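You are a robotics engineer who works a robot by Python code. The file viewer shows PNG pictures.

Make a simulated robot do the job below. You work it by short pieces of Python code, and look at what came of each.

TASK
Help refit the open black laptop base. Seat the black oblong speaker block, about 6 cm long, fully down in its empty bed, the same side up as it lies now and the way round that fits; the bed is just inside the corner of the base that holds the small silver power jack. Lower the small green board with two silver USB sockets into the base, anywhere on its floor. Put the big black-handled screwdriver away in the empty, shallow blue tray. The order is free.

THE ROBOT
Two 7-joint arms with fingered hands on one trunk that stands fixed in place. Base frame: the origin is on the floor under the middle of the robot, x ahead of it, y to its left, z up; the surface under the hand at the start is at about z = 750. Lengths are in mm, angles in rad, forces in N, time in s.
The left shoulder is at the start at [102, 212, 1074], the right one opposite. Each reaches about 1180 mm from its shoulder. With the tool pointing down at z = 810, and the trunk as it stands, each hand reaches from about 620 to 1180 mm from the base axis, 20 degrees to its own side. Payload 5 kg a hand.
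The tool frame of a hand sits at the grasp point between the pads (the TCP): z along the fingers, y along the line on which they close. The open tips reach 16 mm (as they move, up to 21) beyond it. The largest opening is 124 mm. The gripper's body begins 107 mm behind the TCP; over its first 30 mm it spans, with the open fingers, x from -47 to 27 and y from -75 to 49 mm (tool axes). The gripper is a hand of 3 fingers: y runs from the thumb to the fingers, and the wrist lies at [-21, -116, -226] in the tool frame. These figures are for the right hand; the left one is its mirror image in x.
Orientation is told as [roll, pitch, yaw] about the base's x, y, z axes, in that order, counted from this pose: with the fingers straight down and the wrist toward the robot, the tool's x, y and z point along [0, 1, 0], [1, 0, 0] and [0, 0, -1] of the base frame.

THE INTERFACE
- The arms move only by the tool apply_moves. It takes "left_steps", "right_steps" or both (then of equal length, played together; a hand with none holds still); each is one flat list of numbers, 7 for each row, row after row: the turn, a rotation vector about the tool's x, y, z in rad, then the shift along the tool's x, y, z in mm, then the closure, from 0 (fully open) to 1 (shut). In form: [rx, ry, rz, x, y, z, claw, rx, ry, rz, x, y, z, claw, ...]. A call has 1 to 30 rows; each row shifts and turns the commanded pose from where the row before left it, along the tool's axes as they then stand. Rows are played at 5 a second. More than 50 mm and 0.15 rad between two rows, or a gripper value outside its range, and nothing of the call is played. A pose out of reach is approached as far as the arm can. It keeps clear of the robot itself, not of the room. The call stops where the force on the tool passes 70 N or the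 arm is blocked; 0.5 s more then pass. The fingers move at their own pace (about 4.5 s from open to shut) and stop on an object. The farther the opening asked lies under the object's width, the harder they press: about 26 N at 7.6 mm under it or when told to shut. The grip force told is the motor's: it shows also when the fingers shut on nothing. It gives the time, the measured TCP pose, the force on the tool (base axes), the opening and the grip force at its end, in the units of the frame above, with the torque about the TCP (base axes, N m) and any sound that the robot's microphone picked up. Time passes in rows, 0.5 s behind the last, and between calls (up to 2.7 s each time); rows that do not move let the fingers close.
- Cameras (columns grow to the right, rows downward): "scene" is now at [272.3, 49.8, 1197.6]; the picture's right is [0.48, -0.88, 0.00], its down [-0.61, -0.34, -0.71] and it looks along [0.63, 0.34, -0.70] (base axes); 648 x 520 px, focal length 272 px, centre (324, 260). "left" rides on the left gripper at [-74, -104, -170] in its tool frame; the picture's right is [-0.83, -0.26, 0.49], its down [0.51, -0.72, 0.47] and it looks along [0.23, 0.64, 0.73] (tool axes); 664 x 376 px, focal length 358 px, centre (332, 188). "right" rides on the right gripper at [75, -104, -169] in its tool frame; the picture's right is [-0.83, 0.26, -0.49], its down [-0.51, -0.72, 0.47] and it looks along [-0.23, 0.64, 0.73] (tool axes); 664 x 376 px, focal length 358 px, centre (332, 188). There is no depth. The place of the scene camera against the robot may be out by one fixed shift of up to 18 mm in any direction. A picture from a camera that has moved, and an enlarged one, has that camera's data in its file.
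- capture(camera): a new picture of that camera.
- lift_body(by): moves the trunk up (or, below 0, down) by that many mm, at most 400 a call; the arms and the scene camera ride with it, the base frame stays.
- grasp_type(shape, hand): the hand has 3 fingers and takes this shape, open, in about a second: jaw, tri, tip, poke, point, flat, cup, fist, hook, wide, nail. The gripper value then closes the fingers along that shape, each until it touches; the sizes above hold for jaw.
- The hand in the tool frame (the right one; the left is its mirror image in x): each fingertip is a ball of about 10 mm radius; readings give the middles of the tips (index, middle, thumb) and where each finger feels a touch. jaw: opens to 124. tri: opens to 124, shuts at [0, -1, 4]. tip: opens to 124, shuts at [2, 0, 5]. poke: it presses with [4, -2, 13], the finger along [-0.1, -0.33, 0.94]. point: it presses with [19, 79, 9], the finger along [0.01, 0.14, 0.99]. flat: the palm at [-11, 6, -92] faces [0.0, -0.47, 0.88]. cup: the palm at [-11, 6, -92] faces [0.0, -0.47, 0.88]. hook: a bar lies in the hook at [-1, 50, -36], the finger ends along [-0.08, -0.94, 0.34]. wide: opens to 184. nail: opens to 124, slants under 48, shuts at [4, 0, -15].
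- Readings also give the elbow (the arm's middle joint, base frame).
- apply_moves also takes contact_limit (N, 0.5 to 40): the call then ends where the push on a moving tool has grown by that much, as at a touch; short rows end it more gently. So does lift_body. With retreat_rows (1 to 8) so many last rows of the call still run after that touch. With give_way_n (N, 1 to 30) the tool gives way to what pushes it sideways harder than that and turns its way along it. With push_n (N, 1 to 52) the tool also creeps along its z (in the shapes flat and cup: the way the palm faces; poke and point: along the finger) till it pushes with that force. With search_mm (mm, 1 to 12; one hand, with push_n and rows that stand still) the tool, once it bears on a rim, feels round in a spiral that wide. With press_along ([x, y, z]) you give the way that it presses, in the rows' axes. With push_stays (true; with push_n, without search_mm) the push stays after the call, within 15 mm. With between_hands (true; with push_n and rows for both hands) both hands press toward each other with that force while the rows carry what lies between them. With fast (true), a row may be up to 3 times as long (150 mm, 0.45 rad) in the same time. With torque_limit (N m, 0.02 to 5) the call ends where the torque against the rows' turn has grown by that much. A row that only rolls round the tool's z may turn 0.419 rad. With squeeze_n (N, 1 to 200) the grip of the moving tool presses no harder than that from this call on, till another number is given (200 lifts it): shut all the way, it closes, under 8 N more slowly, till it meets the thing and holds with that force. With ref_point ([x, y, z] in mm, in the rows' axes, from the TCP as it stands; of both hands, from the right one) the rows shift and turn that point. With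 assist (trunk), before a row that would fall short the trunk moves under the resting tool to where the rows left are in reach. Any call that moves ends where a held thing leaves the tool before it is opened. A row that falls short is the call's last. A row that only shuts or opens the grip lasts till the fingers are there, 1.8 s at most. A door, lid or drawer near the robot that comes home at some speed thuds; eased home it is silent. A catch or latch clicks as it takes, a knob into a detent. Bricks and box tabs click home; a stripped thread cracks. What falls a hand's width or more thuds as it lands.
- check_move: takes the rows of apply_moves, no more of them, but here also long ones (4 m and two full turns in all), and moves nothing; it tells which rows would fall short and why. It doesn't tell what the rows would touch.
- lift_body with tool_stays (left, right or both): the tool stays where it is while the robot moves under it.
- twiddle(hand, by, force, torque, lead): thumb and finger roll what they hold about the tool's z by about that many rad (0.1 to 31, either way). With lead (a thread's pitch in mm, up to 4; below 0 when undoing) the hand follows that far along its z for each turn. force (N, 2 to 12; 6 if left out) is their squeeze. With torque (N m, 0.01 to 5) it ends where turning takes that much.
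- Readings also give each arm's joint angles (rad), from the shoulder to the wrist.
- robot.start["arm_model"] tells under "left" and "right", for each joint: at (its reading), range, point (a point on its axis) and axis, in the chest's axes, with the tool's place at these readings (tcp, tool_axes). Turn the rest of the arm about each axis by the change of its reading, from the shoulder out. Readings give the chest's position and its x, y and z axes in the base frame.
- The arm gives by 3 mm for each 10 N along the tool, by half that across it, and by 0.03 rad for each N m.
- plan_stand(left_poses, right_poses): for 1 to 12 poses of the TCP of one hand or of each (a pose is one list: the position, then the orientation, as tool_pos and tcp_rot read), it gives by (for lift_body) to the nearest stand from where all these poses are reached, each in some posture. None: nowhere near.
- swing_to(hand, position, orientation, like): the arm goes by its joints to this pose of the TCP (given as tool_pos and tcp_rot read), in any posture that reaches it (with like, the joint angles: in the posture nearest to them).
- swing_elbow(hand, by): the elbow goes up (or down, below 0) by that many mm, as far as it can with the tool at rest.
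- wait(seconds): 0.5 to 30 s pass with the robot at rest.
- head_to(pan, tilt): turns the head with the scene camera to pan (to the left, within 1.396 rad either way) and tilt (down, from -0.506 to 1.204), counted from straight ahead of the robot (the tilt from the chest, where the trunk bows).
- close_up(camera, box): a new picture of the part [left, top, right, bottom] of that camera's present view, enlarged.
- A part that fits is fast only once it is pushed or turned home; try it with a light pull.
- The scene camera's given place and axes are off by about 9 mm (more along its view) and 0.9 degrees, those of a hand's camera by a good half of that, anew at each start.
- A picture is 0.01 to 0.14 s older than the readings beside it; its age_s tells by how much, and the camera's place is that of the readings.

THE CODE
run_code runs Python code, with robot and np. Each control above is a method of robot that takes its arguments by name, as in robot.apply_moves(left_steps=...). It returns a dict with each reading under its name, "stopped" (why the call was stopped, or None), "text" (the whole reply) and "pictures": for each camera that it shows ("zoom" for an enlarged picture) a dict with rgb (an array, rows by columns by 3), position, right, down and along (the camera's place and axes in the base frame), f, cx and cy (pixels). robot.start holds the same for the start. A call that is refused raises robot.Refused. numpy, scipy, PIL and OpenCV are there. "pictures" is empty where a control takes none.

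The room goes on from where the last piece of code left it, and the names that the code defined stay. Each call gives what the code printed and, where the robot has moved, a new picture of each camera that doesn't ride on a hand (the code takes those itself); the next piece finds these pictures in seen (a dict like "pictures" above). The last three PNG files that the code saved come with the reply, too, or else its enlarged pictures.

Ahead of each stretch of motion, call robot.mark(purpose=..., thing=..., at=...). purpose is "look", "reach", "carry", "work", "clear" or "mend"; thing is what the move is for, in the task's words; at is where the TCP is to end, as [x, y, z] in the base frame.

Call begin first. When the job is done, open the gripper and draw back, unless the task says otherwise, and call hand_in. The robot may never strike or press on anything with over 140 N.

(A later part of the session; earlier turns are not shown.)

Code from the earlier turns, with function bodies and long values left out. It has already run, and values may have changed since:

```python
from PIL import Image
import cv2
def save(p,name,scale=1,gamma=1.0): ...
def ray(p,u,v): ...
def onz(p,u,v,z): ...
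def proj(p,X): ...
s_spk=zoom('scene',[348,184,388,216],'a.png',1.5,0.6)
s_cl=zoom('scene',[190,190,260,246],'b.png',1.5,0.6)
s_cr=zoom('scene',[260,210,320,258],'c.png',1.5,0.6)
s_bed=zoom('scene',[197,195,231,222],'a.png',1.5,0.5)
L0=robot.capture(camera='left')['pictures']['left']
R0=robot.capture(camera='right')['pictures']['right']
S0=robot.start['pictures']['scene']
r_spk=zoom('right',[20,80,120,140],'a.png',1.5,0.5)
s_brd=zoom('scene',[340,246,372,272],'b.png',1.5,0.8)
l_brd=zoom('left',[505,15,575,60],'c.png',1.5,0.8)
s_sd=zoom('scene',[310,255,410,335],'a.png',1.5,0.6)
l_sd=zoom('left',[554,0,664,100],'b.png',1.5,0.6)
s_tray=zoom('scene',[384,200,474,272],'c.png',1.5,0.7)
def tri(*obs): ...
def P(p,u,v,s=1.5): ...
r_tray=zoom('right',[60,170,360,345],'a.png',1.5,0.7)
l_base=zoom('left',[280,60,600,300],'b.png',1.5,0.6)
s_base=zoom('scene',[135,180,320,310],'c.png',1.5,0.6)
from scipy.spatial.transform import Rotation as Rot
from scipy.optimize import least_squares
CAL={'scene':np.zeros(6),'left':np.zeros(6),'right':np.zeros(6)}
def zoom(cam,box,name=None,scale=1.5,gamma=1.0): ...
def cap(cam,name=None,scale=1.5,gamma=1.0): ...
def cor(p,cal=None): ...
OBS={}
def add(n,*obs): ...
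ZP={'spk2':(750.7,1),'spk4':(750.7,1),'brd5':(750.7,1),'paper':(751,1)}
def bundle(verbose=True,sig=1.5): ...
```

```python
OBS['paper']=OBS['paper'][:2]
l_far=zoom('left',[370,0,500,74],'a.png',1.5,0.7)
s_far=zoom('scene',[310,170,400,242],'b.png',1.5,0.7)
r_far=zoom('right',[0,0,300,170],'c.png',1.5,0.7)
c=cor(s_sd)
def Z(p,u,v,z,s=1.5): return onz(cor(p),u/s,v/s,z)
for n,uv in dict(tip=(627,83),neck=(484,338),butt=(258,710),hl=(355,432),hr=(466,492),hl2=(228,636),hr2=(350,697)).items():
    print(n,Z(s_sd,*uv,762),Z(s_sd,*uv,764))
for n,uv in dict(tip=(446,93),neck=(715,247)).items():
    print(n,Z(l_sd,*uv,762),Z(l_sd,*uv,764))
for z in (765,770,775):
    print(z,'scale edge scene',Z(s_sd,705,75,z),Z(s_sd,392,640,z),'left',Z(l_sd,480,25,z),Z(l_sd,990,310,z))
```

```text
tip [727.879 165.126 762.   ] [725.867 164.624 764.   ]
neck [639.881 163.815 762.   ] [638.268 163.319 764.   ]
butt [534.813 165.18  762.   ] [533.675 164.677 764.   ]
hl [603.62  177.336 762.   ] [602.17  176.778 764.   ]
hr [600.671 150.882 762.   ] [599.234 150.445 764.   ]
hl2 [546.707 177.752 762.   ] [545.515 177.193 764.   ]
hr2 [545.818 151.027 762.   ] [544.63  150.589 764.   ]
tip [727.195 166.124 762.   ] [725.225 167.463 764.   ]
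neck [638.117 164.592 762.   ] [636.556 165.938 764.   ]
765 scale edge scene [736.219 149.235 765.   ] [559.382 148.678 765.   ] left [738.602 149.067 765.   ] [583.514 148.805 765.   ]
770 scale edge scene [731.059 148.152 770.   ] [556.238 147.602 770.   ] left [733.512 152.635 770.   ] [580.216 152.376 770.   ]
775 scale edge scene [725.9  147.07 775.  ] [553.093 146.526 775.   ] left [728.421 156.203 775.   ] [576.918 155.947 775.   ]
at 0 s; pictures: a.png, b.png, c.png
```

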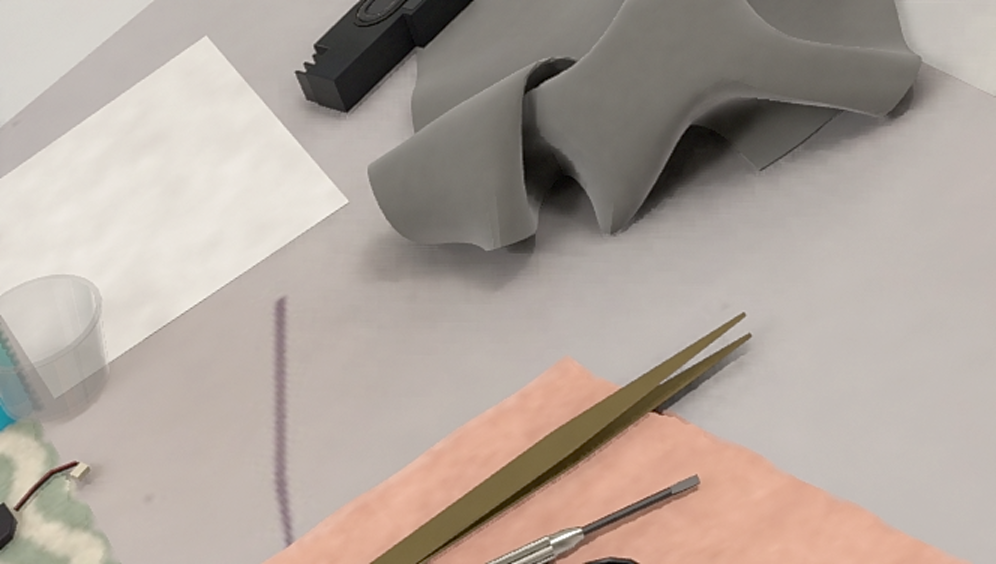

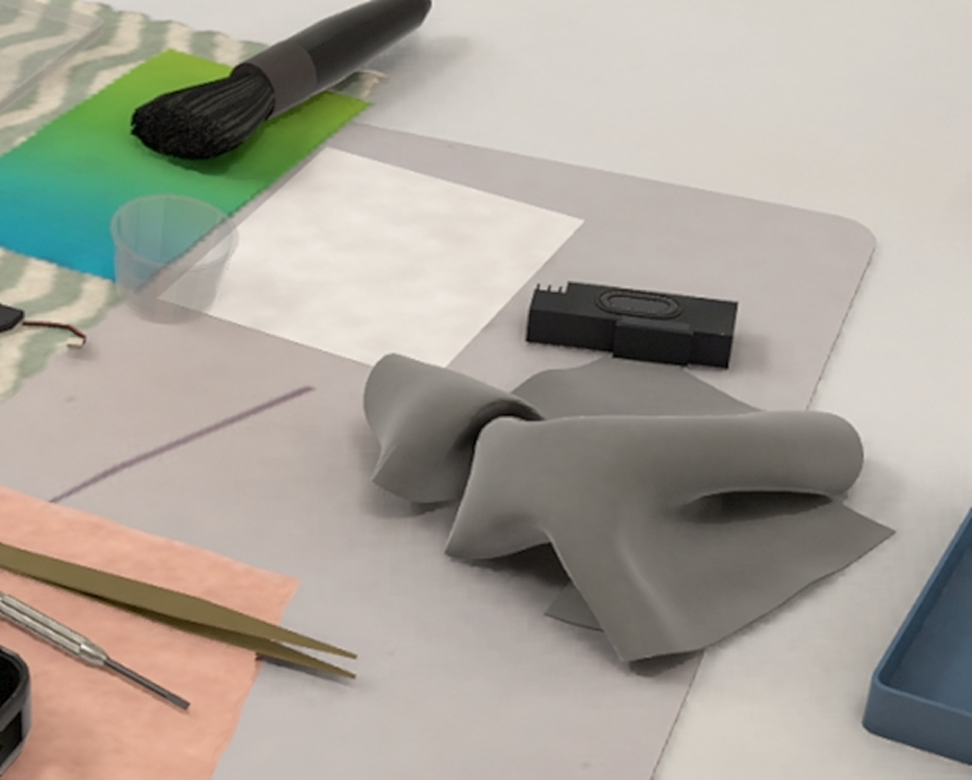

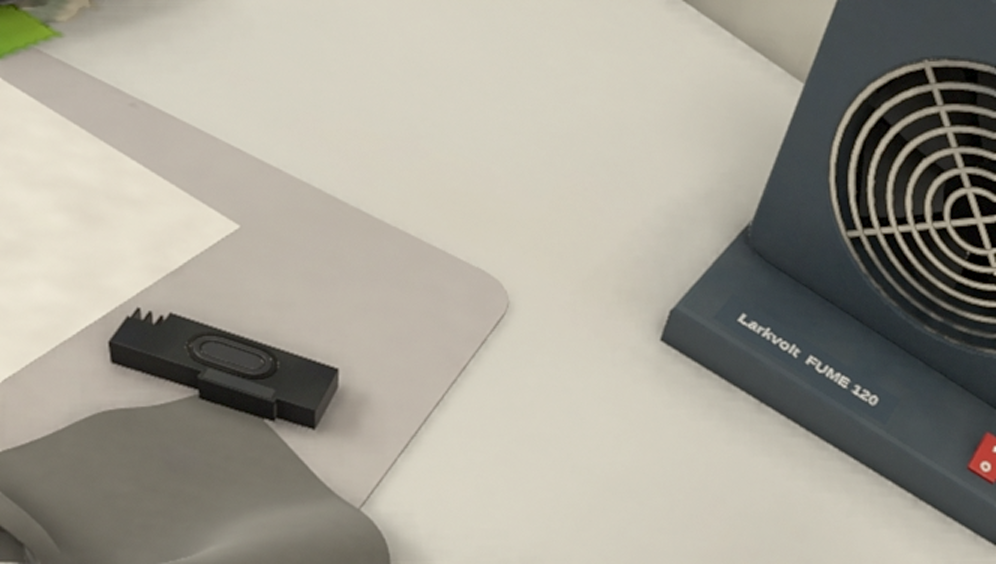

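```python
OBS['paper']=[]
add('paper',(s_spk,393,156),(r_far,240,227),(l_far,207,36))
add('spk3',(l_far,338,82)); add('spk4',(l_far,346,112))
add('tray4',(l_far,921,57)) if False else None
add('tw1',(s_far,356,657),(l_far,745,314)); add('tw2',(s_far,354,677),(l_far,751,335)); add('sd2',(s_far,188,707),(l_far,698,480))
add('spot2',(s_far,70,399),(l_far,148,497)); ZP['spot2']=(750.7,1)
PT=bundle()
r_t1=zoom('right',[80,172,200,290],'a.png',1.5,0.6)
r_t2=zoom('right',[190,235,310,345],'b.png',1.5,0.6)
s_h=zoom('scene',[325,280,385,340],'c.png',1.5,0.5)
```

```text
scene [ 0.532  0.175 -0.102] [ 0.369 -8.81   5.059] +- [4.1 4.5 5.2]
left [-0.068  0.007  0.051] [-0.261  1.531 -2.405] +- [3.2 3.2 4.6]
right [-0.059  0.075 -0.135] [0.407 1.644 4.213] +- [3.2 3.5 3.4]
spk0 [1003.2  258.3  759.9] [0.26, 0.09] [5.1 3.7 1.6]
spk1 [983.3 252.7 761.4] [0.03, 0.01] [5.  3.6 1.5]
spk2 [983.3 252.7 750.7] [0.07, 0.03] [4.9 3.6 0.9]
spk3 [968.7 307.7 761.3] [0.15, 0.13, 0.88] [4.9 3.7 1. ]
spk4 [968.6 307.9 751.1] [0.18, 0.12, 0.6] [4.9 3.7 0.8]
spk5 [989.8 304.6 760.2] [0.1, 0.03] [5.1 3.8 1.5]
brd0 [731.2 227.4 753.9] [0.01, 0.01] [4.  3.3 1.4]
brd1 [706.6 231.8 757. ] [0.13, 0.13] [3.9 3.3 1.5]
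brd2 [708.  205.6 757. ] [0.3, 0.3] [4.  3.3 1.5]
brd3 [708.9 205.6 750.7] [0.08, 0.08] [4.  3.3 1.4]
brd4 [744.8 191.1 758.2] [0.12, 0.13] [4.1 3.3 1.4]
brd5 [774.  216.9 750.4] [0.08, 0.08] [4.  3.3 0.9]
brd6 [728.2 164.6 760.9] [0.22, 0.24] [4.1 3.3 1.5]
base0 [549.3 655.7 767.4] [0.13, 0.18] [5.2 5.4 6. ]
base1 [528.  541.4 766. ] [0.08, 0.11] [4.5 3.9 4.9]
base2 [596.7 475.2 765.6] [0.32, 0.5] [4.4 3.6 3.9]
base3 [550.1 431.1 764.3] [0.0, 0.0] [4.2 3.4 3.7]
base4 [534.1 356.5 763.3] [0.03, 0.05] [4.  3.3 3.2]
base5 [674.6 421.5 763.8] [0.29, 0.49] [4.5 3.5 3.2]
base6 [690.1 567.4 769. ] [0.22, 0.34] [5.2 4.4 4.2]
base7 [644.8 474.9 760.5] [0.15, 0.23] [4.6 3.7 3.7]
base8 [589.9 506.8 759.5] [0.06, 0.1] [4.5 3.7 4.2]
base9 [588.  568.  760.3] [0.07, 0.1] [4.8 4.2 4.8]
tray0 [957.  167.9 762.8] [0.1, 0.1] [5.  3.5 2.2]
tray1 [957.3   1.  762.8] [0.02, 0.03] [5.4 3.9 3.3]
tray2 [850.6   0.8 763.9] [0.01, 0.01] [4.6 3.7 3. ]
tray3 [851.  167.8 763.5] [0.07, 0.06] [4.4 3.3 2.2]
tray4 [932.7 187.  749.4] [0.1, 0.1] [4.9 3.5 2.1]
paper [1040.3  319.5  750.6] [0.2, 0.36, 0.11] [5.4 3.9 0.9]
tw1 [804.  282.  759.8] [0.01, 0.01] [4.3 3.4 1.5]
tw2 [803.7 282.1 753.8] [0.05, 0.05] [4.3 3.4 1.5]
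sd2 [772.9 311.6 754.5] [0.06, 0.05] [4.2 3.4 1.6]
spot2 [880.7 406.  750.9] [0.32, 0.33] [4.6 3.7 0.9]
at 0 s; pictures: a.png, b.png, c.png
```

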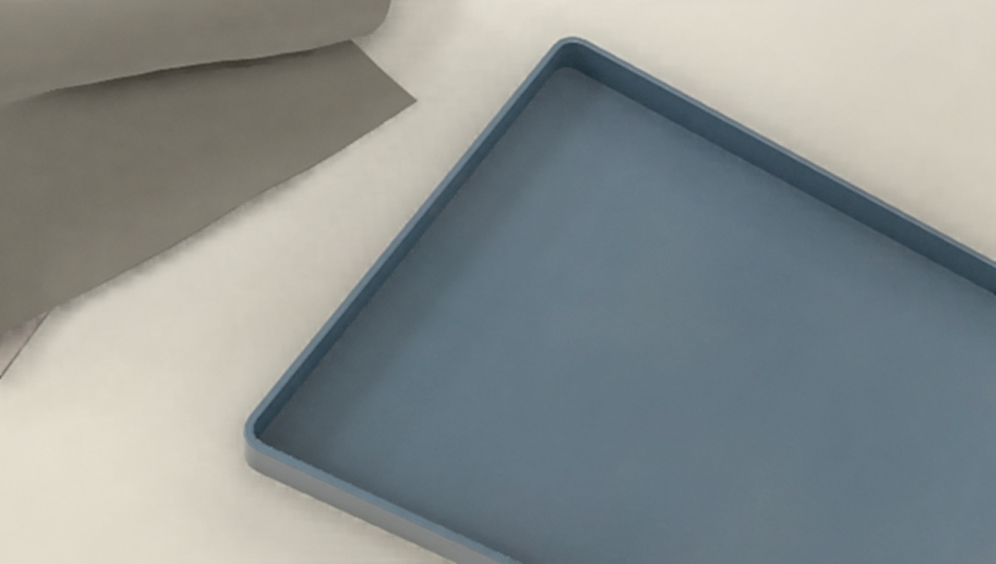

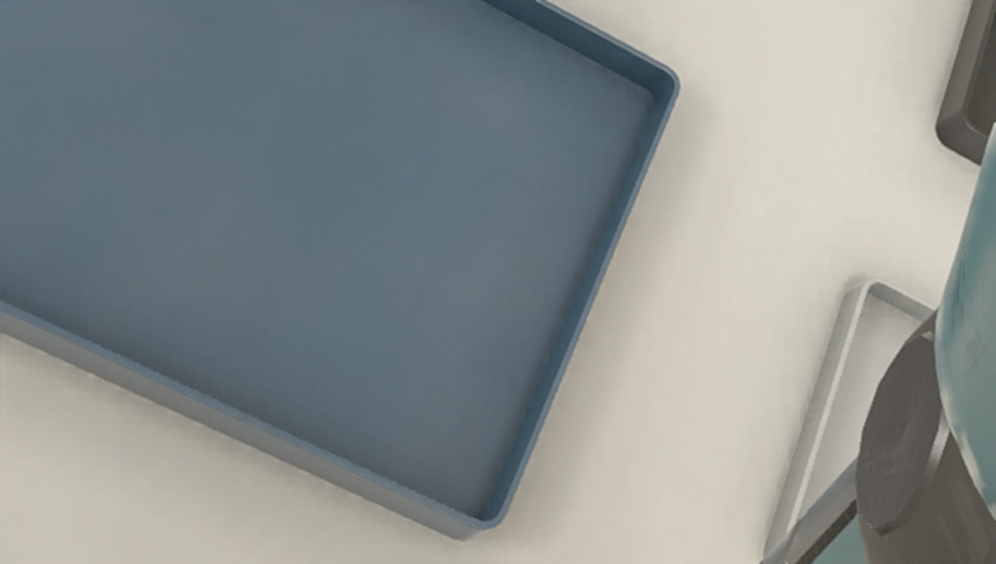

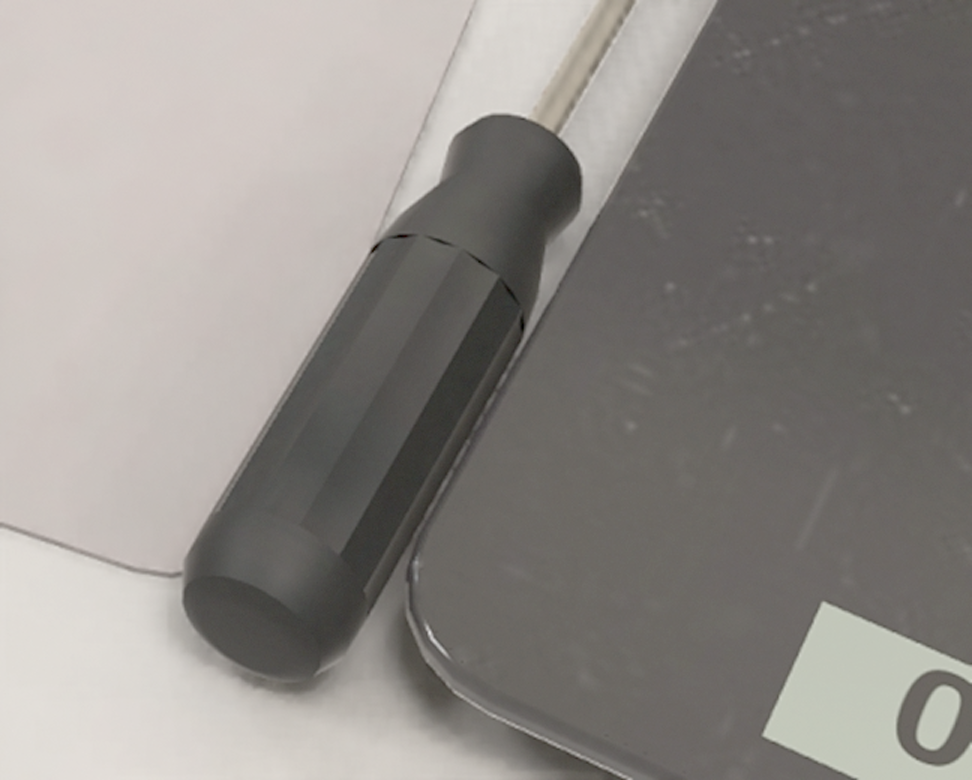

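```python
print('tray inner')
for p,uv in [(r_t1,(553,53)),(r_t1,(258,418)),(r_t1,(590,48)),(r_t1,(272,447)),(r_t2,(665,71)),(r_t2,(671,97)),(r_t2,(502,511)),(r_t2,(474,517))]: print(Z(p,*uv,763.3))
print('tray floor z', [(z,Z(s_tray,525,272,z)[0].round(1)) for z in (751,752,753)], Z(s_tray,525,229,763.3))
print('butt face', Z(s_h,184,603,763),Z(s_h,319,655,763),Z(s_h,251,628,763))
print('speaker top outline')
spk_pts=[(147,216),(201,143),(291,168),(323,133),(800,293),(733,411),(626,378),(616,387),(401,318),(412,299),(234,119),(267,130),(300,141)]
W=np.array([Z(r_spk,*uv,761.3) for uv in spk_pts])
e=(W[0]-W[5]);e/=np.linalg.norm(e); n=np.array([e[1],-e[0],0])
print('angle',np.degrees(np.arctan2(n[1],n[0])))
for w in W: print(w.round(1), ((w-W[5])@n).round(1),((w-W[5])@e).round(1))
print('bed')
for nme,uv in dict(ribL_top1=(192,382),ribL_top2=(303,424),ribL_b2=(321,480),ribL_b1=(210,443),ribR_t1=(570,497),ribR_t2=(655,435),ribR_b1=(586,555),padL=(325,387),padR=(580,480),wall1=(127,478),wall2=(297,364),wall3=(420,288),boss=(455,325),jack1=(490,348),jack2=(560,375)).items():
    print(nme,Z(s_bed,*uv,757).round(1),Z(s_bed,*uv,767).round(1))
s_sc=zoom('scene',[335,315,455,385],'a.png',1.5,0.5)
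```

```text
tray inner
[951.633 168.189 763.3  ]
[854.298 167.638 763.3  ]
[957.217 162.641 763.3  ]
[850.655 162.377 763.3  ]
[957.308   5.242 763.3  ]
[952.11    1.509 763.3  ]
[854.195   1.064 763.3  ]
[850.99    5.851 763.3  ]
tray floor z [(751, np.float64(956.5)), (752, np.float64(955.0)), (753, np.float64(953.5))] [956.309  85.159 763.3  ]
butt face [531.743 173.365 763.   ] [533.435 152.872 763.   ] [532.704 163.192 763.   ]
speaker top outline
angle 14.863612220476835
[968.8 307.8 761.3] -0.0 57.0
[980.2 310.8 761.3] 11.7 56.9
[983.  303.  761.3] 12.5 48.7
[989.1 304.  761.3] 18.6 48.2
[1002.2  257.6  761.3] 19.4 -0.0
[983.4 252.7 761.3] 0.0 0.0
[980.3 263.  761.3] -0.3 10.8
[978.6 263.  761.3] -2.0 11.2
[973.  283.2 761.3] -2.3 32.2
[975.8 284.1 761.3] 0.7 32.3
[985.  310.8 761.3] 16.4 55.8
[985.8 307.8 761.3] 16.4 52.7
[986.7 304.8 761.3] 16.5 49.5
bed
ribL_top1 [704.  690.4 757. ] [694.5 676.1 767. ]
ribL_top2 [703.9 671.8 757. ] [694.4 657.9 767. ]
ribL_b2 [696.3 661.  757. ] [687.  647.3 767. ]
ribL_b1 [695.6 678.5 757. ] [686.2 664.4 767. ]
ribR_t1 [708.  632.5 757. ] [698.4 619.5 767. ]
ribR_t2 [722.7 633.1 757. ] [712.7 620.1 767. ]
ribR_b1 [700.1 622.2 757. ] [690.6 609.4 767. ]
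padL [711.  675.5 757. ] [701.3 661.5 767. ]
padR [711.3 634.1 757. ] [701.5 621.  767. ]
wall1 [685.4 681.5 757. ] [676.3 667.4 767. ]
wall2 [713.  682.3 757. ] [703.3 668.1 767. ]
wall3 [732.7 681.7 757. ] [722.5 667.6 767. ]
boss [728.7 671.8 757. ] [718.6 657.9 767. ]
jack1 [727.  664.3 757. ] [717.  650.6 767. ]
jack2 [726.8 652.5 757. ] [716.7 639.  767. ]
at 0 s; pictures: a.png
```

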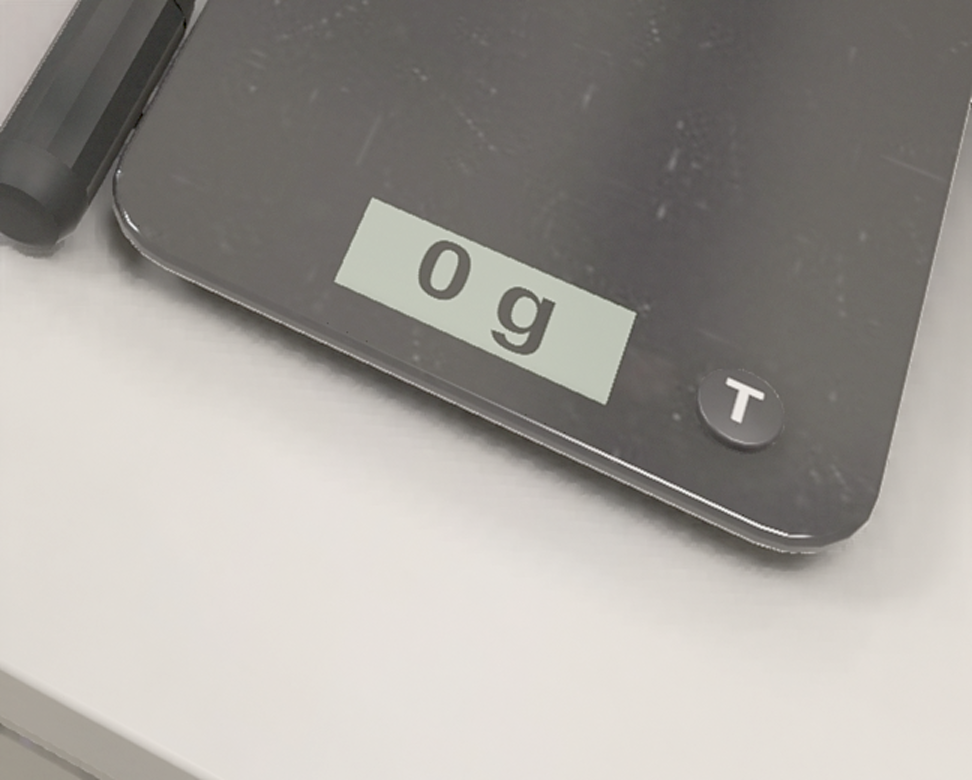

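```python
R00=np.array([[0,1,0],[1,0,0],[0,0,-1.]]).T
def RM(rpy): return Rot.from_euler('xyz',rpy).as_matrix()@R00
def RPY(R): return Rot.from_matrix(R@R00.T).as_euler('xyz')
ST=dict(robot.start); CL={'left':0.,'right':0.}
def upd(r):
    for k,v in r.items():
        if k!='pictures': ST[k]=v
    return r
def pose(h): return np.array(ST[h+'_tool_pos'],float),RM(ST[h+'_tcp_rot'])
def rows_from(h,poses,start=None):
    p,R=start or pose(h); out=[]
    for q,Q,c in poses:
        out+=list(Rot.from_matrix(R.T@Q).as_rotvec())+list(R.T@(np.array(q)-p))+[float(np.clip(c,0,1))]
        p,R=np.array(q,float),Q
    return [float(x) for x in out]
def bez(pts,t):
    pts=[np.array(x,float) for x in pts]
    while len(pts)>1: pts=[a*(1-t)+b*t for a,b in zip(pts,pts[1:])]
    return pts[0]
def path(h,ctrl,R1=None,c1=None,n=10,cfrac=1.0,rspan=(0,1)):
    p,R=pose(h); R1=R if R1 is None else R1; c0=CL[h]; c1=c0 if c1 is None else c1
    rv=Rot.from_matrix(R.T@R1).as_rotvec()
    ts=np.linspace(0,1,300); B=np.array([bez([p]+list(ctrl),t) for t in ts])
    S=np.r_[0,np.cumsum(np.linalg.norm(np.diff(B,axis=0),axis=1))]+ts*1e-6; S/=S[-1]
    out=[]
    for i in range(1,n+1):
        t=i/n; s=0.3*t+0.7*(3*t*t-2*t**3)
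        q=np.array([np.interp(s,S,B[:,k]) for k in range(3)])
        sr=np.clip((s-rspan[0])/(rspan[1]-rspan[0]),0,1)
        out.append((q,R@Rot.from_rotvec(rv*sr).as_matrix(),c0+(c1-c0)*min(1,t/cfrac)))
    return out
def show(r,h):
    print('t',r.get('time_s'),'stopped:',r['stopped'])
    for l in r['text'].split('\n'):
        o='left' if h=='right' else 'right'
        if not l.startswith(o) and not l.startswith('time') and not l.startswith('chest axes') and not l.startswith('head'): print('  ',l)
def go(h,poses,**kw):
    r=upd(robot.apply_moves(**{h+'_steps':rows_from(h,poses)},**kw)); CL[h]=poses[-1][2]; show(r,h); return r
def chk(h,poses,start=None):
    print(robot.check_move(**{h+'_steps':rows_from(h,poses,start)})['text'])
for n,uv in dict(a=(308,310),b=(525,247),c=(584,262),d=(619,274),e=(724,307),ring=(585,450),ringf=(575,505)).items(): print(n,Z(s_brd,*uv,754).round(1))
for n,uv in dict(u1=(200,427),u2=(308,460),u3=(341,476),u4=(451,511)).items(): print(n,Z(s_brd,*uv,757).round(1))
pp=path('right',[(760,170,940),(726,211,825)],RM([0,0,np.radians(3)]),1-52/124,n=14)
chk('right',pp)
print(robot.plan_stand(right_poses=[[726,211,750,0,0,0.05],[620,410,760,0,0,0.8],[590,166,770,0,0,1.57],[885,50,770,0,0,2.6]])['text'])
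print(robot.plan_stand(left_poses=[[985,281,760,0,0,0.26],[706,648,765,0,0,0]])['text'])
```

```text
a [729.7 230.8 754. ]
b [748.8 215.5 754. ]
c [749.7 209.4 754. ]
d [749.7 205.6 754. ]
e [750.3 194.4 754. ]
ring [724.6 198.5 754. ]
ringf [717.1 196.3 754. ]
u1 [706.4 231.7 757. ]
u2 [707.3 220.5 757. ]
u3 [706.9 216.8 757. ]
u4 [707.6 205.5 757. ]
every row is in reach
right fingertips at the last pose, as now bent (base frame): [[796.0, 224.0, 820.0], [799.0, 199.0, 819.0], [654.0, 207.0, 822.0]]
by: -200.0
by: -100.0
at 0 s; pictures: scene
```

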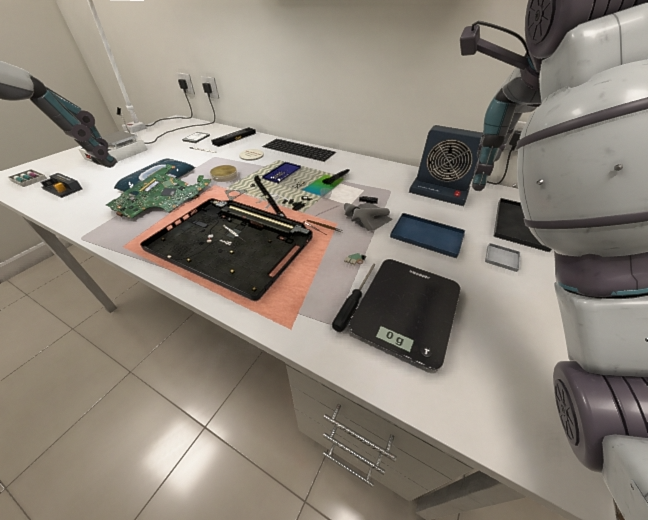

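```python
def ps(h,*poses):
    r=robot.plan_stand(**{h+'_poses':[[float(x) for x in p] for p in poses]}); return r['text']
for p in [[728,211,740,0,0,0.05],[620,410,750,0,0,0.8],[620,400,750,0,0,0.4],[590,166,770,0,0,1.57],[590,166,770,0,0.35,1.57],[885,50,770,0,0,2.6],[885,50,770,0,0.35,2.6],[885,120,770,0,0,0.55],[885,120,770,0,0.35,0.55]]:
    print('R',p,ps('right',p)); chk('right',[(np.array(p[:3]),RM(p[3:]),0)])
for p in [[985,281,760,0,0,0.26],[985,281,742,0,0,0.26],[706,648,765,0,0,0],[728,211,740,0,0,0.05],[620,400,750,0,0,0],[590,166,770,0,0,-1.57],[885,50,770,0,0,-0.55]]:
    print('L',p,ps('left',p)); chk('left',[(np.array(p[:3]),RM(p[3:]),0)])
```

```text
R [728, 211, 740, 0, 0, 0.05] by: 0.0
every row is in reach
right fingertips at the last pose, as now bent (base frame): [[799.0, 223.0, 735.0], [801.0, 198.0, 734.0], [656.0, 207.0, 737.0]]
R [620, 410, 750, 0, 0, 0.8] by: 0.0
every row is in reach
right fingertips at the last pose, as now bent (base frame): [[663.0, 467.0, 745.0], [681.0, 450.0, 744.0], [570.0, 358.0, 747.0]]
R [620, 400, 750, 0, 0, 0.4] by: 0.0
every row is in reach
right fingertips at the last pose, as now bent (base frame): [[682.0, 436.0, 745.0], [692.0, 413.0, 744.0], [554.0, 372.0, 747.0]]
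R [590, 166, 770, 0, 0, 1.57] by: 0.0
every row is in reach
right fingertips at the last pose, as now bent (base frame): [[581.0, 237.0, 765.0], [606.0, 238.0, 764.0], [590.0, 94.0, 767.0]]
R [590, 166, 770, 0, 0.35, 1.57] by: 0.0
every row is in reach
right fingertips at the last pose, as now bent (base frame): [[581.0, 231.0, 741.0], [606.0, 232.0, 740.0], [590.0, 97.0, 792.0]]
R [885, 50, 770, 0, 0, 2.6] by: -200.0
every row is in reach
right fingertips at the last pose, as now bent (base frame): [[820.0, 79.0, 765.0], [832.0, 101.0, 764.0], [947.0, 13.0, 768.0]]
R [885, 50, 770, 0, 0.35, 2.6] by: -200.0
every row is in reach
right fingertips at the last pose, as now bent (base frame): [[825.0, 76.0, 741.0], [837.0, 98.0, 740.0], [944.0, 15.0, 792.0]]
R [885, 120, 770, 0, 0, 0.55] by: 0.0
every row is in reach
right fingertips at the last pose, as now bent (base frame): [[941.0, 165.0, 765.0], [955.0, 144.0, 764.0], [824.0, 82.0, 767.0]]
R [885, 120, 770, 0, 0.35, 0.55] by: -200.0
every row is in reach
right fingertips at the last pose, as now bent (base frame): [[936.0, 162.0, 741.0], [950.0, 141.0, 740.0], [827.0, 84.0, 792.0]]
L [985, 281, 760, 0, 0, 0.26] by: -100.0
every row is in reach
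left fingertips at the last pose, as now bent (base frame): [[1056.0, 290.0, 758.0], [1049.0, 314.0, 757.0], [915.0, 262.0, 760.0]]
L [985, 281, 742, 0, 0, 0.26] by: -100.0
every row is in reach
left fingertips at the last pose, as now bent (base frame): [[1056.0, 290.0, 740.0], [1050.0, 314.0, 739.0], [915.0, 262.0, 742.0]]
L [706, 648, 765, 0, 0, 0] by: 0.0
every row is in reach
left fingertips at the last pose, as now bent (base frame): [[777.0, 638.0, 763.0], [777.0, 663.0, 762.0], [634.0, 647.0, 764.0]]
L [728, 211, 740, 0, 0, 0.05] by: 0.0
every row is in reach
left fingertips at the last pose, as now bent (base frame): [[799.0, 205.0, 737.0], [798.0, 230.0, 736.0], [656.0, 207.0, 739.0]]
L [620, 400, 750, 0, 0, 0] by: 0.0
every row is in reach
left fingertips at the last pose, as now bent (base frame): [[691.0, 390.0, 747.0], [691.0, 415.0, 746.0], [548.0, 399.0, 749.0]]
L [590, 166, 770, 0, 0, -1.57] by: 0.0
every row is in reach
left fingertips at the last pose, as now bent (base frame): [[581.0, 94.0, 767.0], [606.0, 94.0, 766.0], [590.0, 237.0, 769.0]]
L [885, 50, 770, 0, 0, -0.55] by: 0.0
every row is in reach
left fingertips at the last pose, as now bent (base frame): [[941.0, 4.0, 767.0], [954.0, 26.0, 766.0], [824.0, 87.0, 769.0]]
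at 0 s; pictures: scene
```

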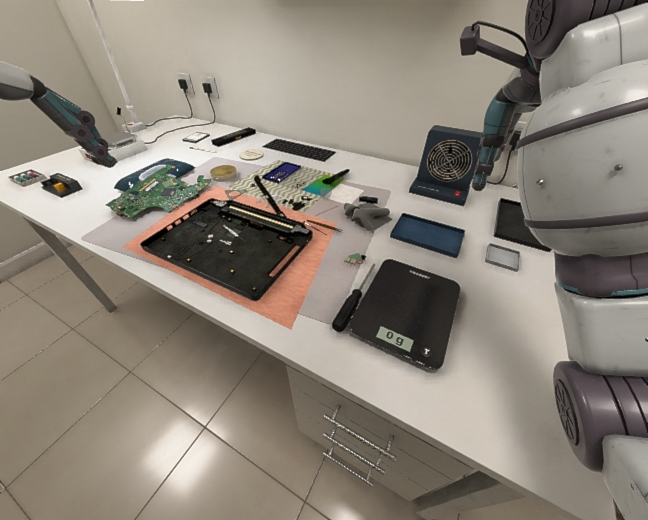

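```python
robot.mark(purpose='reach',thing='small green board with two USB sockets',at=[728,211,755])
r=upd(robot.grasp_type(shape='nail',hand='right')); show(r,'right')
pp=path('right',[(735,200,930),(728,211,800)],RM([0,0,np.radians(3)]),1-54/124,n=15,cfrac=0.9)
r=go('right',pp)
R1=cap('right','a.png',1.5,0.8)
s1=zoom('scene',[315,195,405,275],'b.png',1.5,0.7)
l1=zoom('left',[480,0,600,70],'c.png',1.5,0.7)
```

```text
t 0.9 stopped: None
   right_tool_pos: [852.2, 21.8, 977.2]
   right_tcp_rot: [0.001, 0.001, -0.001]
   right_ft_force: [0.7, 0.4, -0.4]
   right_torque: [0.03, -0.03, 0.02]
   right_width: 118.9
   right_gripper_force: 0.0
   right_shape: nail
   right_fingertips: [[0.8, 66.6, 4.3], [-12.6, -4.2, -51.3], [-0.2, -72.2, 2.0]]
   right_joint angles: [1.693, 0.014, -0.475, 1.637, 0.211, -1.988, 0.524]
   right_elbow: [532.8, -204.5, 863.7]
   trunk travel left (down, up): [-263.0, 301.0]
   chest position: [84.8, -0.4, 1087.8]
t 4.5 stopped: None
   right_tool_pos: [729.0, 210.4, 800.6]
   right_tcp_rot: [0.001, -0.001, 0.05]
   right_ft_force: [-0.2, 0.0, -0.4]
   right_torque: [0.0, 0.02, 0.0]
   right_width: 54.1
   right_gripper_force: 0.1
   right_shape: nail
   right_fingertips: [[3.0, 35.7, -9.7], [-13.0, -3.9, -56.8], [1.9, -37.1, -10.8]]
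   right_joint angles: [1.927, 0.154, -1.367, 1.74, 0.668, -1.674, 1.379]
   right_elbow: [563.2, -248.6, 946.6]
   right joints allow a turn about the tool's z of: [1.745, -4.014]
   trunk travel left (down, up): [-263.0, 301.0]
   chest position: [84.7, -0.4, 1088.0]
at 4 s; pictures: scene, a.png, b.png, c.png
```

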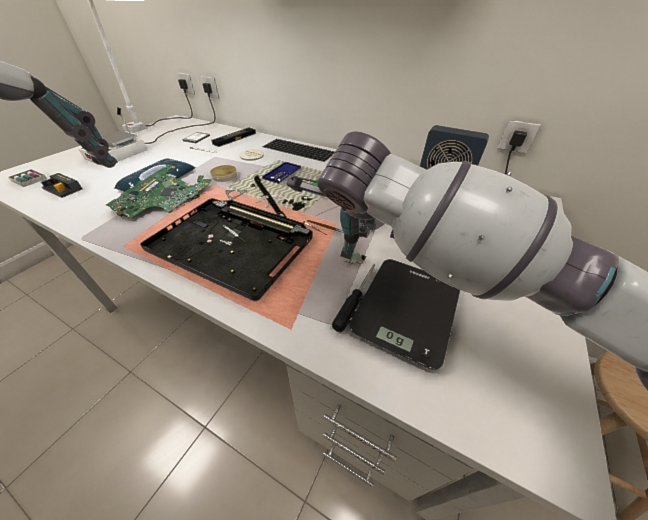

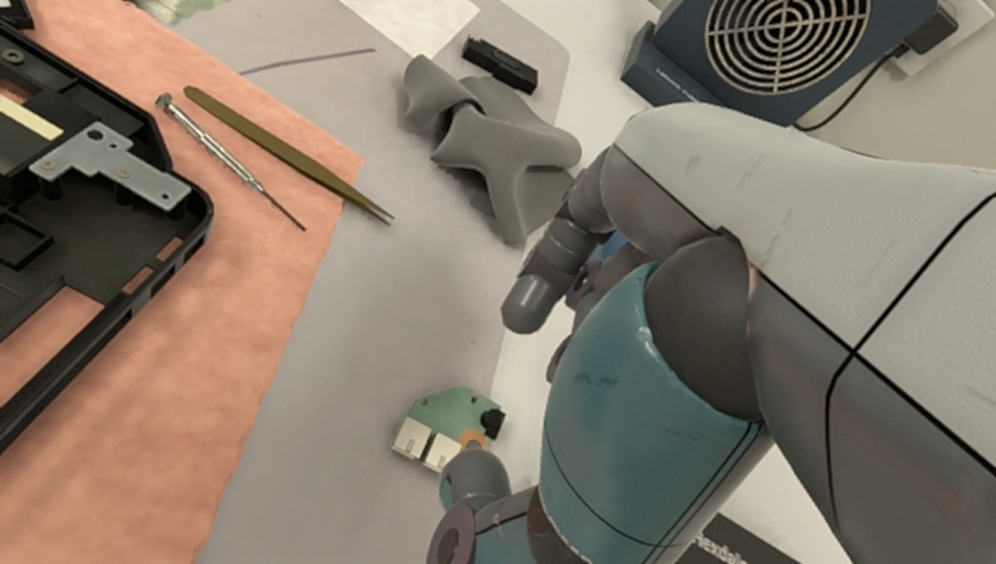

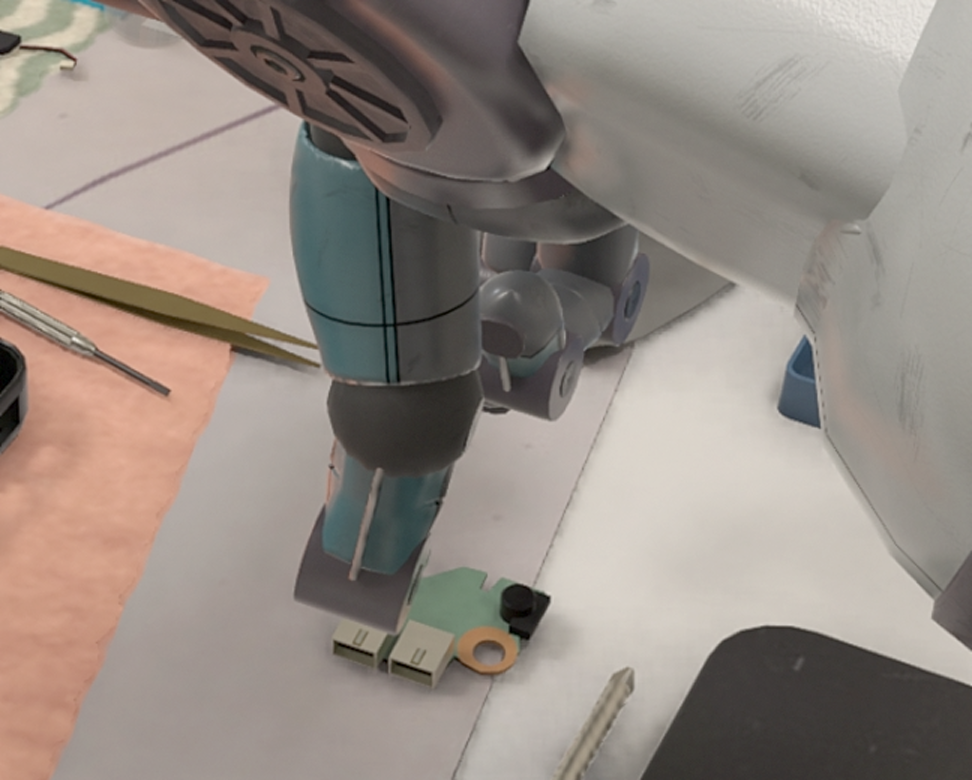

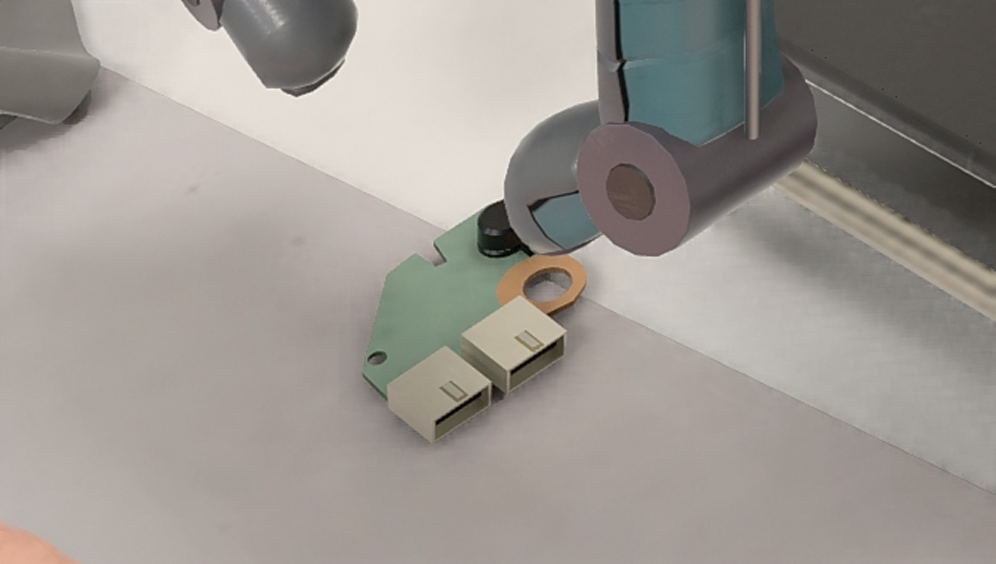

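```python
r1a=zoom('right',[240,180,400,340],'a.png',1.5,0.7)
r1b=zoom('right',[0,30,280,190],'b.png',1.5,0.7)
r1c=zoom('right',[260,0,440,100],'c.png',1.5,0.6)
POSE1=pose('right'); TIPS1=np.array(ST['right_fingertips'])
```

```text
at 4 s; pictures: a.png, b.png, c.png
```

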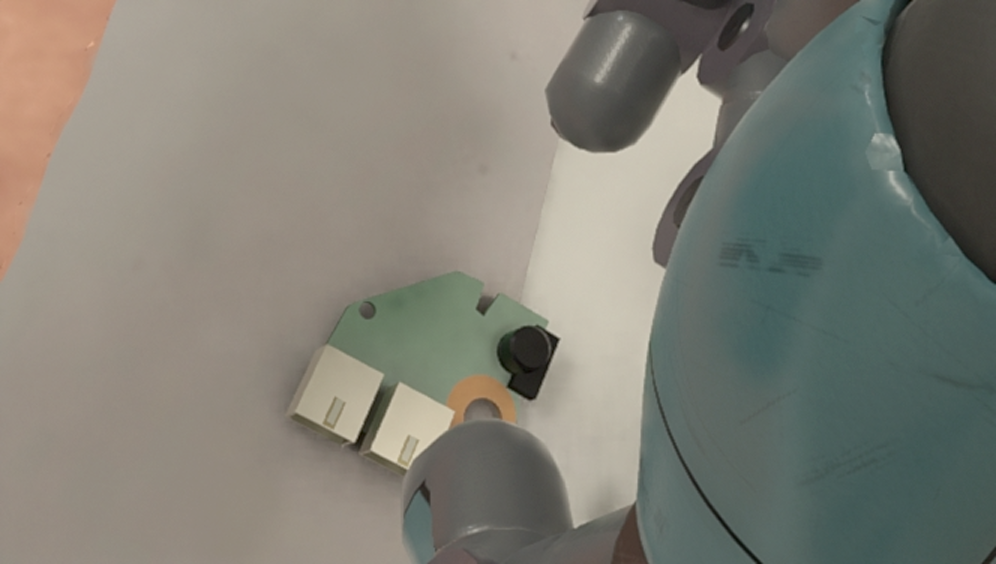

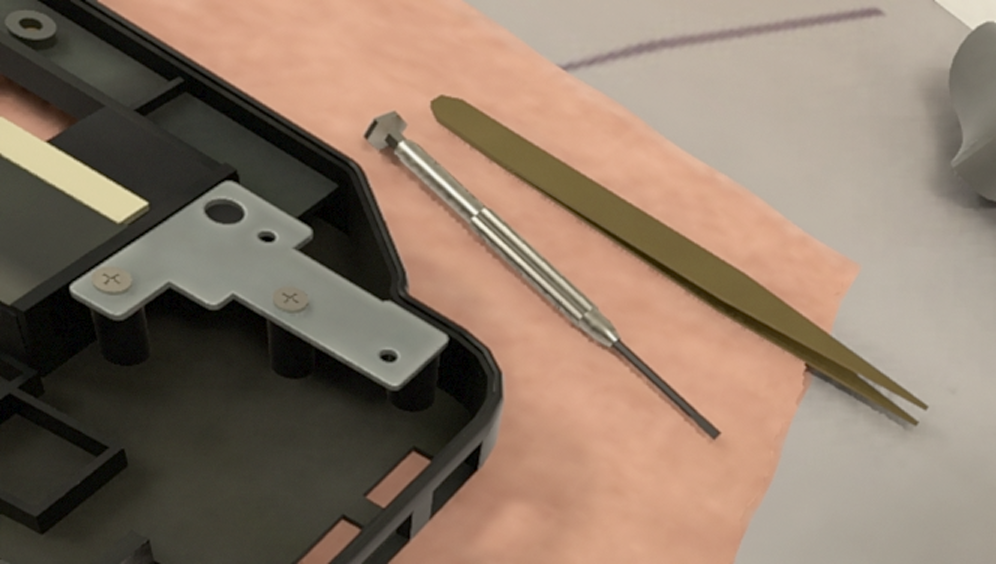

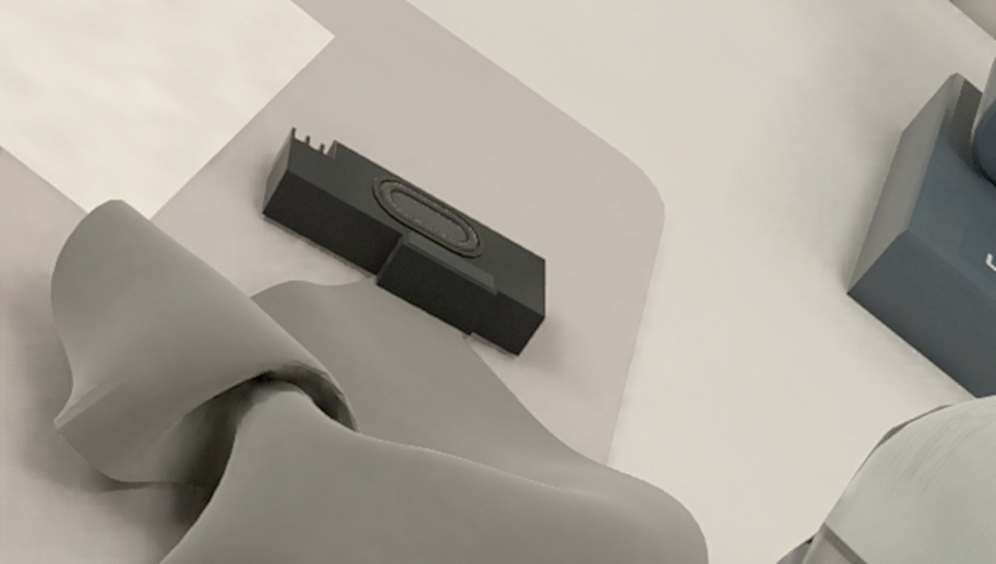

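```python
add('brd0',(r1a,367,310)); add('brd1',(r1a,293,412)); add('brd4',(r1a,560,338)); add('brd5',(r1a,483,169))
add('tw1',(r1b,928,407)); add('tw2',(r1b,917,424)); add('sd2',(r1b,717,436))
add('hp1',(r1b,111,279),(s_cr,523,333)); add('hp2',(r1b,291,298),(s_cr,660,322)); add('hp3',(r1b,388,355),(s_cr,748,353)); add('hp4',(r1b,224,210),(s_cr,596,269)); add('hp5',(r1b,30,23),(s_cr,422,169))
add('paper',(r1c,335,37)); add('spk0',(r1c,545,259)); add('spk2',(r1c,518,355)); add('spk4',(r1c,263,212)); add('spk5',(r1c,335,140))
KN={}
def bundle(verbose=True,sig=1.5,only=None):
    names=list(OBS); cams=['scene','left','right']
    X0=[KN[n][0] if n in KN else tri(*[(cor(p),u,v) for p,u,v in OBS[n]])[0] for n in names]
    x0=np.concatenate([CAL[c] for c in cams]+X0)
    def res(x,det=False):
        cal={c:x[6*i:6*i+6] for i,c in enumerate(cams)}
        r=[];cache={};D={}
        for c in cams:
            k=1 if c=='scene' else 0.6
            r+=list(cal[c][:3]/(0.01*k))+list(cal[c][3:]/(np.array([6,6,9])*k))
        for i,n in enumerate(names):
            X=x[18+3*i:21+3*i];D[n]=[]
            for p,u,v in OBS[n]:
                if id(p) not in cache: cache[id(p)]=cor(p,cal)
                e=proj(cache[id(p)],X)-[u,v]
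                s=np.hypot(sig,p['f']*0.0007)
                r+=list(e/s)
                if det: D[n].append(round(float(np.linalg.norm(e)/p['f']*np.linalg.norm(X-p['position'])),2))
            if n in ZP: r.append((X[2]-ZP[n][0])/ZP[n][1])
            if n in KN:
                r+=list((X-KN[n][0])/KN[n][1])
                if det: D[n].append((X-KN[n][0]).round(1))
        return D if det else np.array(r)
    s=least_squares(res,x0,loss='soft_l1',x_scale='jac',max_nfev=40)
    for i,c in enumerate(cams): CAL[c]=s.x[6*i:6*i+6]
    PT={n:s.x[18+3*i:21+3*i] for i,n in enumerate(names)}
    D=res(s.x,True)
    sd=np.sqrt(np.diag(np.linalg.inv(s.jac.T@s.jac)))
    if verbose:
        print('cost',s.cost)
        for i,c in enumerate(cams): print(c,np.degrees(CAL[c][:3]),CAL[c][3:],'+-',sd[6*i+3:6*i+6].round(1))
        for i,n in enumerate(names):
            if only is None or n.startswith(only): print(n,PT[n].round(1),D[n],sd[18+3*i:21+3*i].round(1))
    return PT
for k in ZP: ZP[k]=(ZP[k][0],4)
PT=bundle()
X=POSE1[0]+POSE1[1]@TIPS1[0]; Xt=POSE1[0]+POSE1[1]@TIPS1[2]
def overlay(p,name,circles=(),pts=(),lines=(),gamma=0.7,scale=1.5):
    im=(np.clip(p['rgb']/255.,0,1)**gamma*255).astype(np.uint8); im=cv2.resize(im,None,fx=scale,fy=scale,interpolation=cv2.INTER_CUBIC); c=cor(p)
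    f=lambda X: tuple(int(round(x*16)) for x in (proj(c,X)*scale-0.5))
    for X,r in circles:
        d=np.array(X)-c['position']; d/=np.linalg.norm(d); a=np.cross(d,[0,0,1.]);a/=np.linalg.norm(a);b=np.cross(d,a)
        cv2.polylines(im,[np.array([f(X+r*(a*np.cos(t)+b*np.sin(t))) for t in np.linspace(0,6.283,40)])],True,(255,0,0),1,cv2.LINE_AA,4)
    for X in pts: cv2.circle(im,f(X),40,(255,255,0),1,cv2.LINE_AA,4)
    for L in lines: cv2.polylines(im,[np.array([f(X) for X in L])],False,(0,255,0),1,cv2.LINE_AA,4)
    Image.fromarray(im).save(name)
overlay(r1a,'a.png',[(X,10),(Xt,10)]); overlay(l1,'b.png',[(X,10),(Xt,10)])
```

```text
cost 6.27354314457814
scene [ 0.727  0.317 -0.275] [-0.43  -5.207  3.735] +- [4.2 3.6 3.4]
left [-0.03  -0.02   0.015] [-0.08   3.314 -5.872] +- [3.  3.6 3.7]
right [-0.109  0.003 -0.401] [ 2.627 -0.316  4.821] +- [3.1 2.8 3.2]
spk0 [1004.4  257.6  759.9] [0.18, 0.12, 0.13] [4.4 3.9 1.9]
spk1 [984.8 252.  761.1] [0.04, 0.01] [4.5 3.9 2.2]
spk2 [984.4 251.8 750.9] [0.28, 0.05, 0.14] [4.4 3.9 1.8]
spk3 [969.9 307.1 760.9] [0.11, 0.16, 1.16] [4.5 3.8 1.9]
spk4 [969.6 307.1 751. ] [0.14, 0.06, 0.31, 0.03] [4.5 3.8 1.8]
spk5 [991.  304.1 759.8] [0.15, 0.03, 0.06] [4.5 3.9 1.9]
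brd0 [730.5 226.  753.5] [0.06, 0.1, 0.09] [4.  3.4 2.1]
brd1 [705.8 230.5 756.5] [0.16, 0.26, 0.25] [4.  3.4 2.1]
brd2 [707.2 204.1 756.6] [0.3, 0.3] [4.  3.4 2.2]
brd3 [708.2 204.2 750.3] [0.06, 0.06] [4.  3.4 2.1]
brd4 [744.  189.7 758. ] [0.12, 0.17, 0.11] [4.  3.4 2.1]
brd5 [773.6 215.6 750. ] [0.07, 0.09, 0.11] [4.1 3.5 2. ]
brd6 [727.3 163.1 760.8] [0.23, 0.25] [4.  3.4 2.1]
base0 [549.8 658.6 762.7] [0.14, 0.19] [5.2 5.  4.9]
base1 [527.8 542.4 762.3] [0.14, 0.2] [4.6 3.8 4.2]
base2 [596.6 475.3 763. ] [0.28, 0.45] [4.6 3.6 3.7]
base3 [549.5 430.8 761.8] [0.04, 0.07] [4.3 3.3 3.6]
base4 [533.2 355.5 761.3] [0.11, 0.2] [4.1 3.2 3.3]
base5 [674.6 421.2 762. ] [0.21, 0.37] [4.7 3.5 3.3]
base6 [690.9 568.6 766.2] [0.07, 0.11] [5.4 4.2 3.9]
base7 [644.9 475.1 758.1] [0.08, 0.13] [4.8 3.6 3.6]
base8 [589.9 507.3 756.4] [0.08, 0.12] [4.7 3.7 3.9]
base9 [588.3 569.3 756.8] [0.1, 0.15] [4.9 4.1 4.2]
tray0 [959.1 167.  762. ] [0.17, 0.18] [4.6 3.8 2.5]
tray1 [960.4  -0.8 761.7] [0.05, 0.08] [4.7 3.8 3. ]
tray2 [853.2  -1.2 762.2] [0.18, 0.25] [4.4 3.6 2.7]
tray3 [852.9 166.8 762. ] [0.11, 0.1] [4.4 3.6 2.3]
tray4 [934.6 186.1 748.5] [0.15, 0.15] [4.6 3.8 2.5]
paper [1041.5  318.9  750.3] [0.32, 0.12, 0.04, 0.22] [4.7 4.  1.9]
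tw1 [804.2 281.  759.2] [0.17, 0.15, 0.15] [4.3 3.5 2.1]
tw2 [803.7 281.1 753.3] [0.09, 0.05, 0.02] [4.3 3.5 2.2]
sd2 [772.6 310.7 753.8] [0.12, 0.05, 0.07] [4.2 3.4 2.2]
spot2 [881.  405.6 750.5] [0.33, 0.26] [4.8 3.7 2.1]
hp1 [724.2 386.1 773.9] [0.05, 0.14] [4.3 3.6 2.9]
hp2 [737.3 369.1 773.7] [0.04, 0.1] [4.4 3.6 3. ]
hp3 [738.4 353.8 772.7] [0.02, 0.05] [4.3 3.5 2.9]
hp4 [744.9 386.1 772.9] [0.01, 0.02] [4.5 3.7 3.2]
hp5 [756.7 427.9 770.3] [0.07, 0.18] [4.7 4.1 3.4]
at 4 s; pictures: a.png, b.png
```

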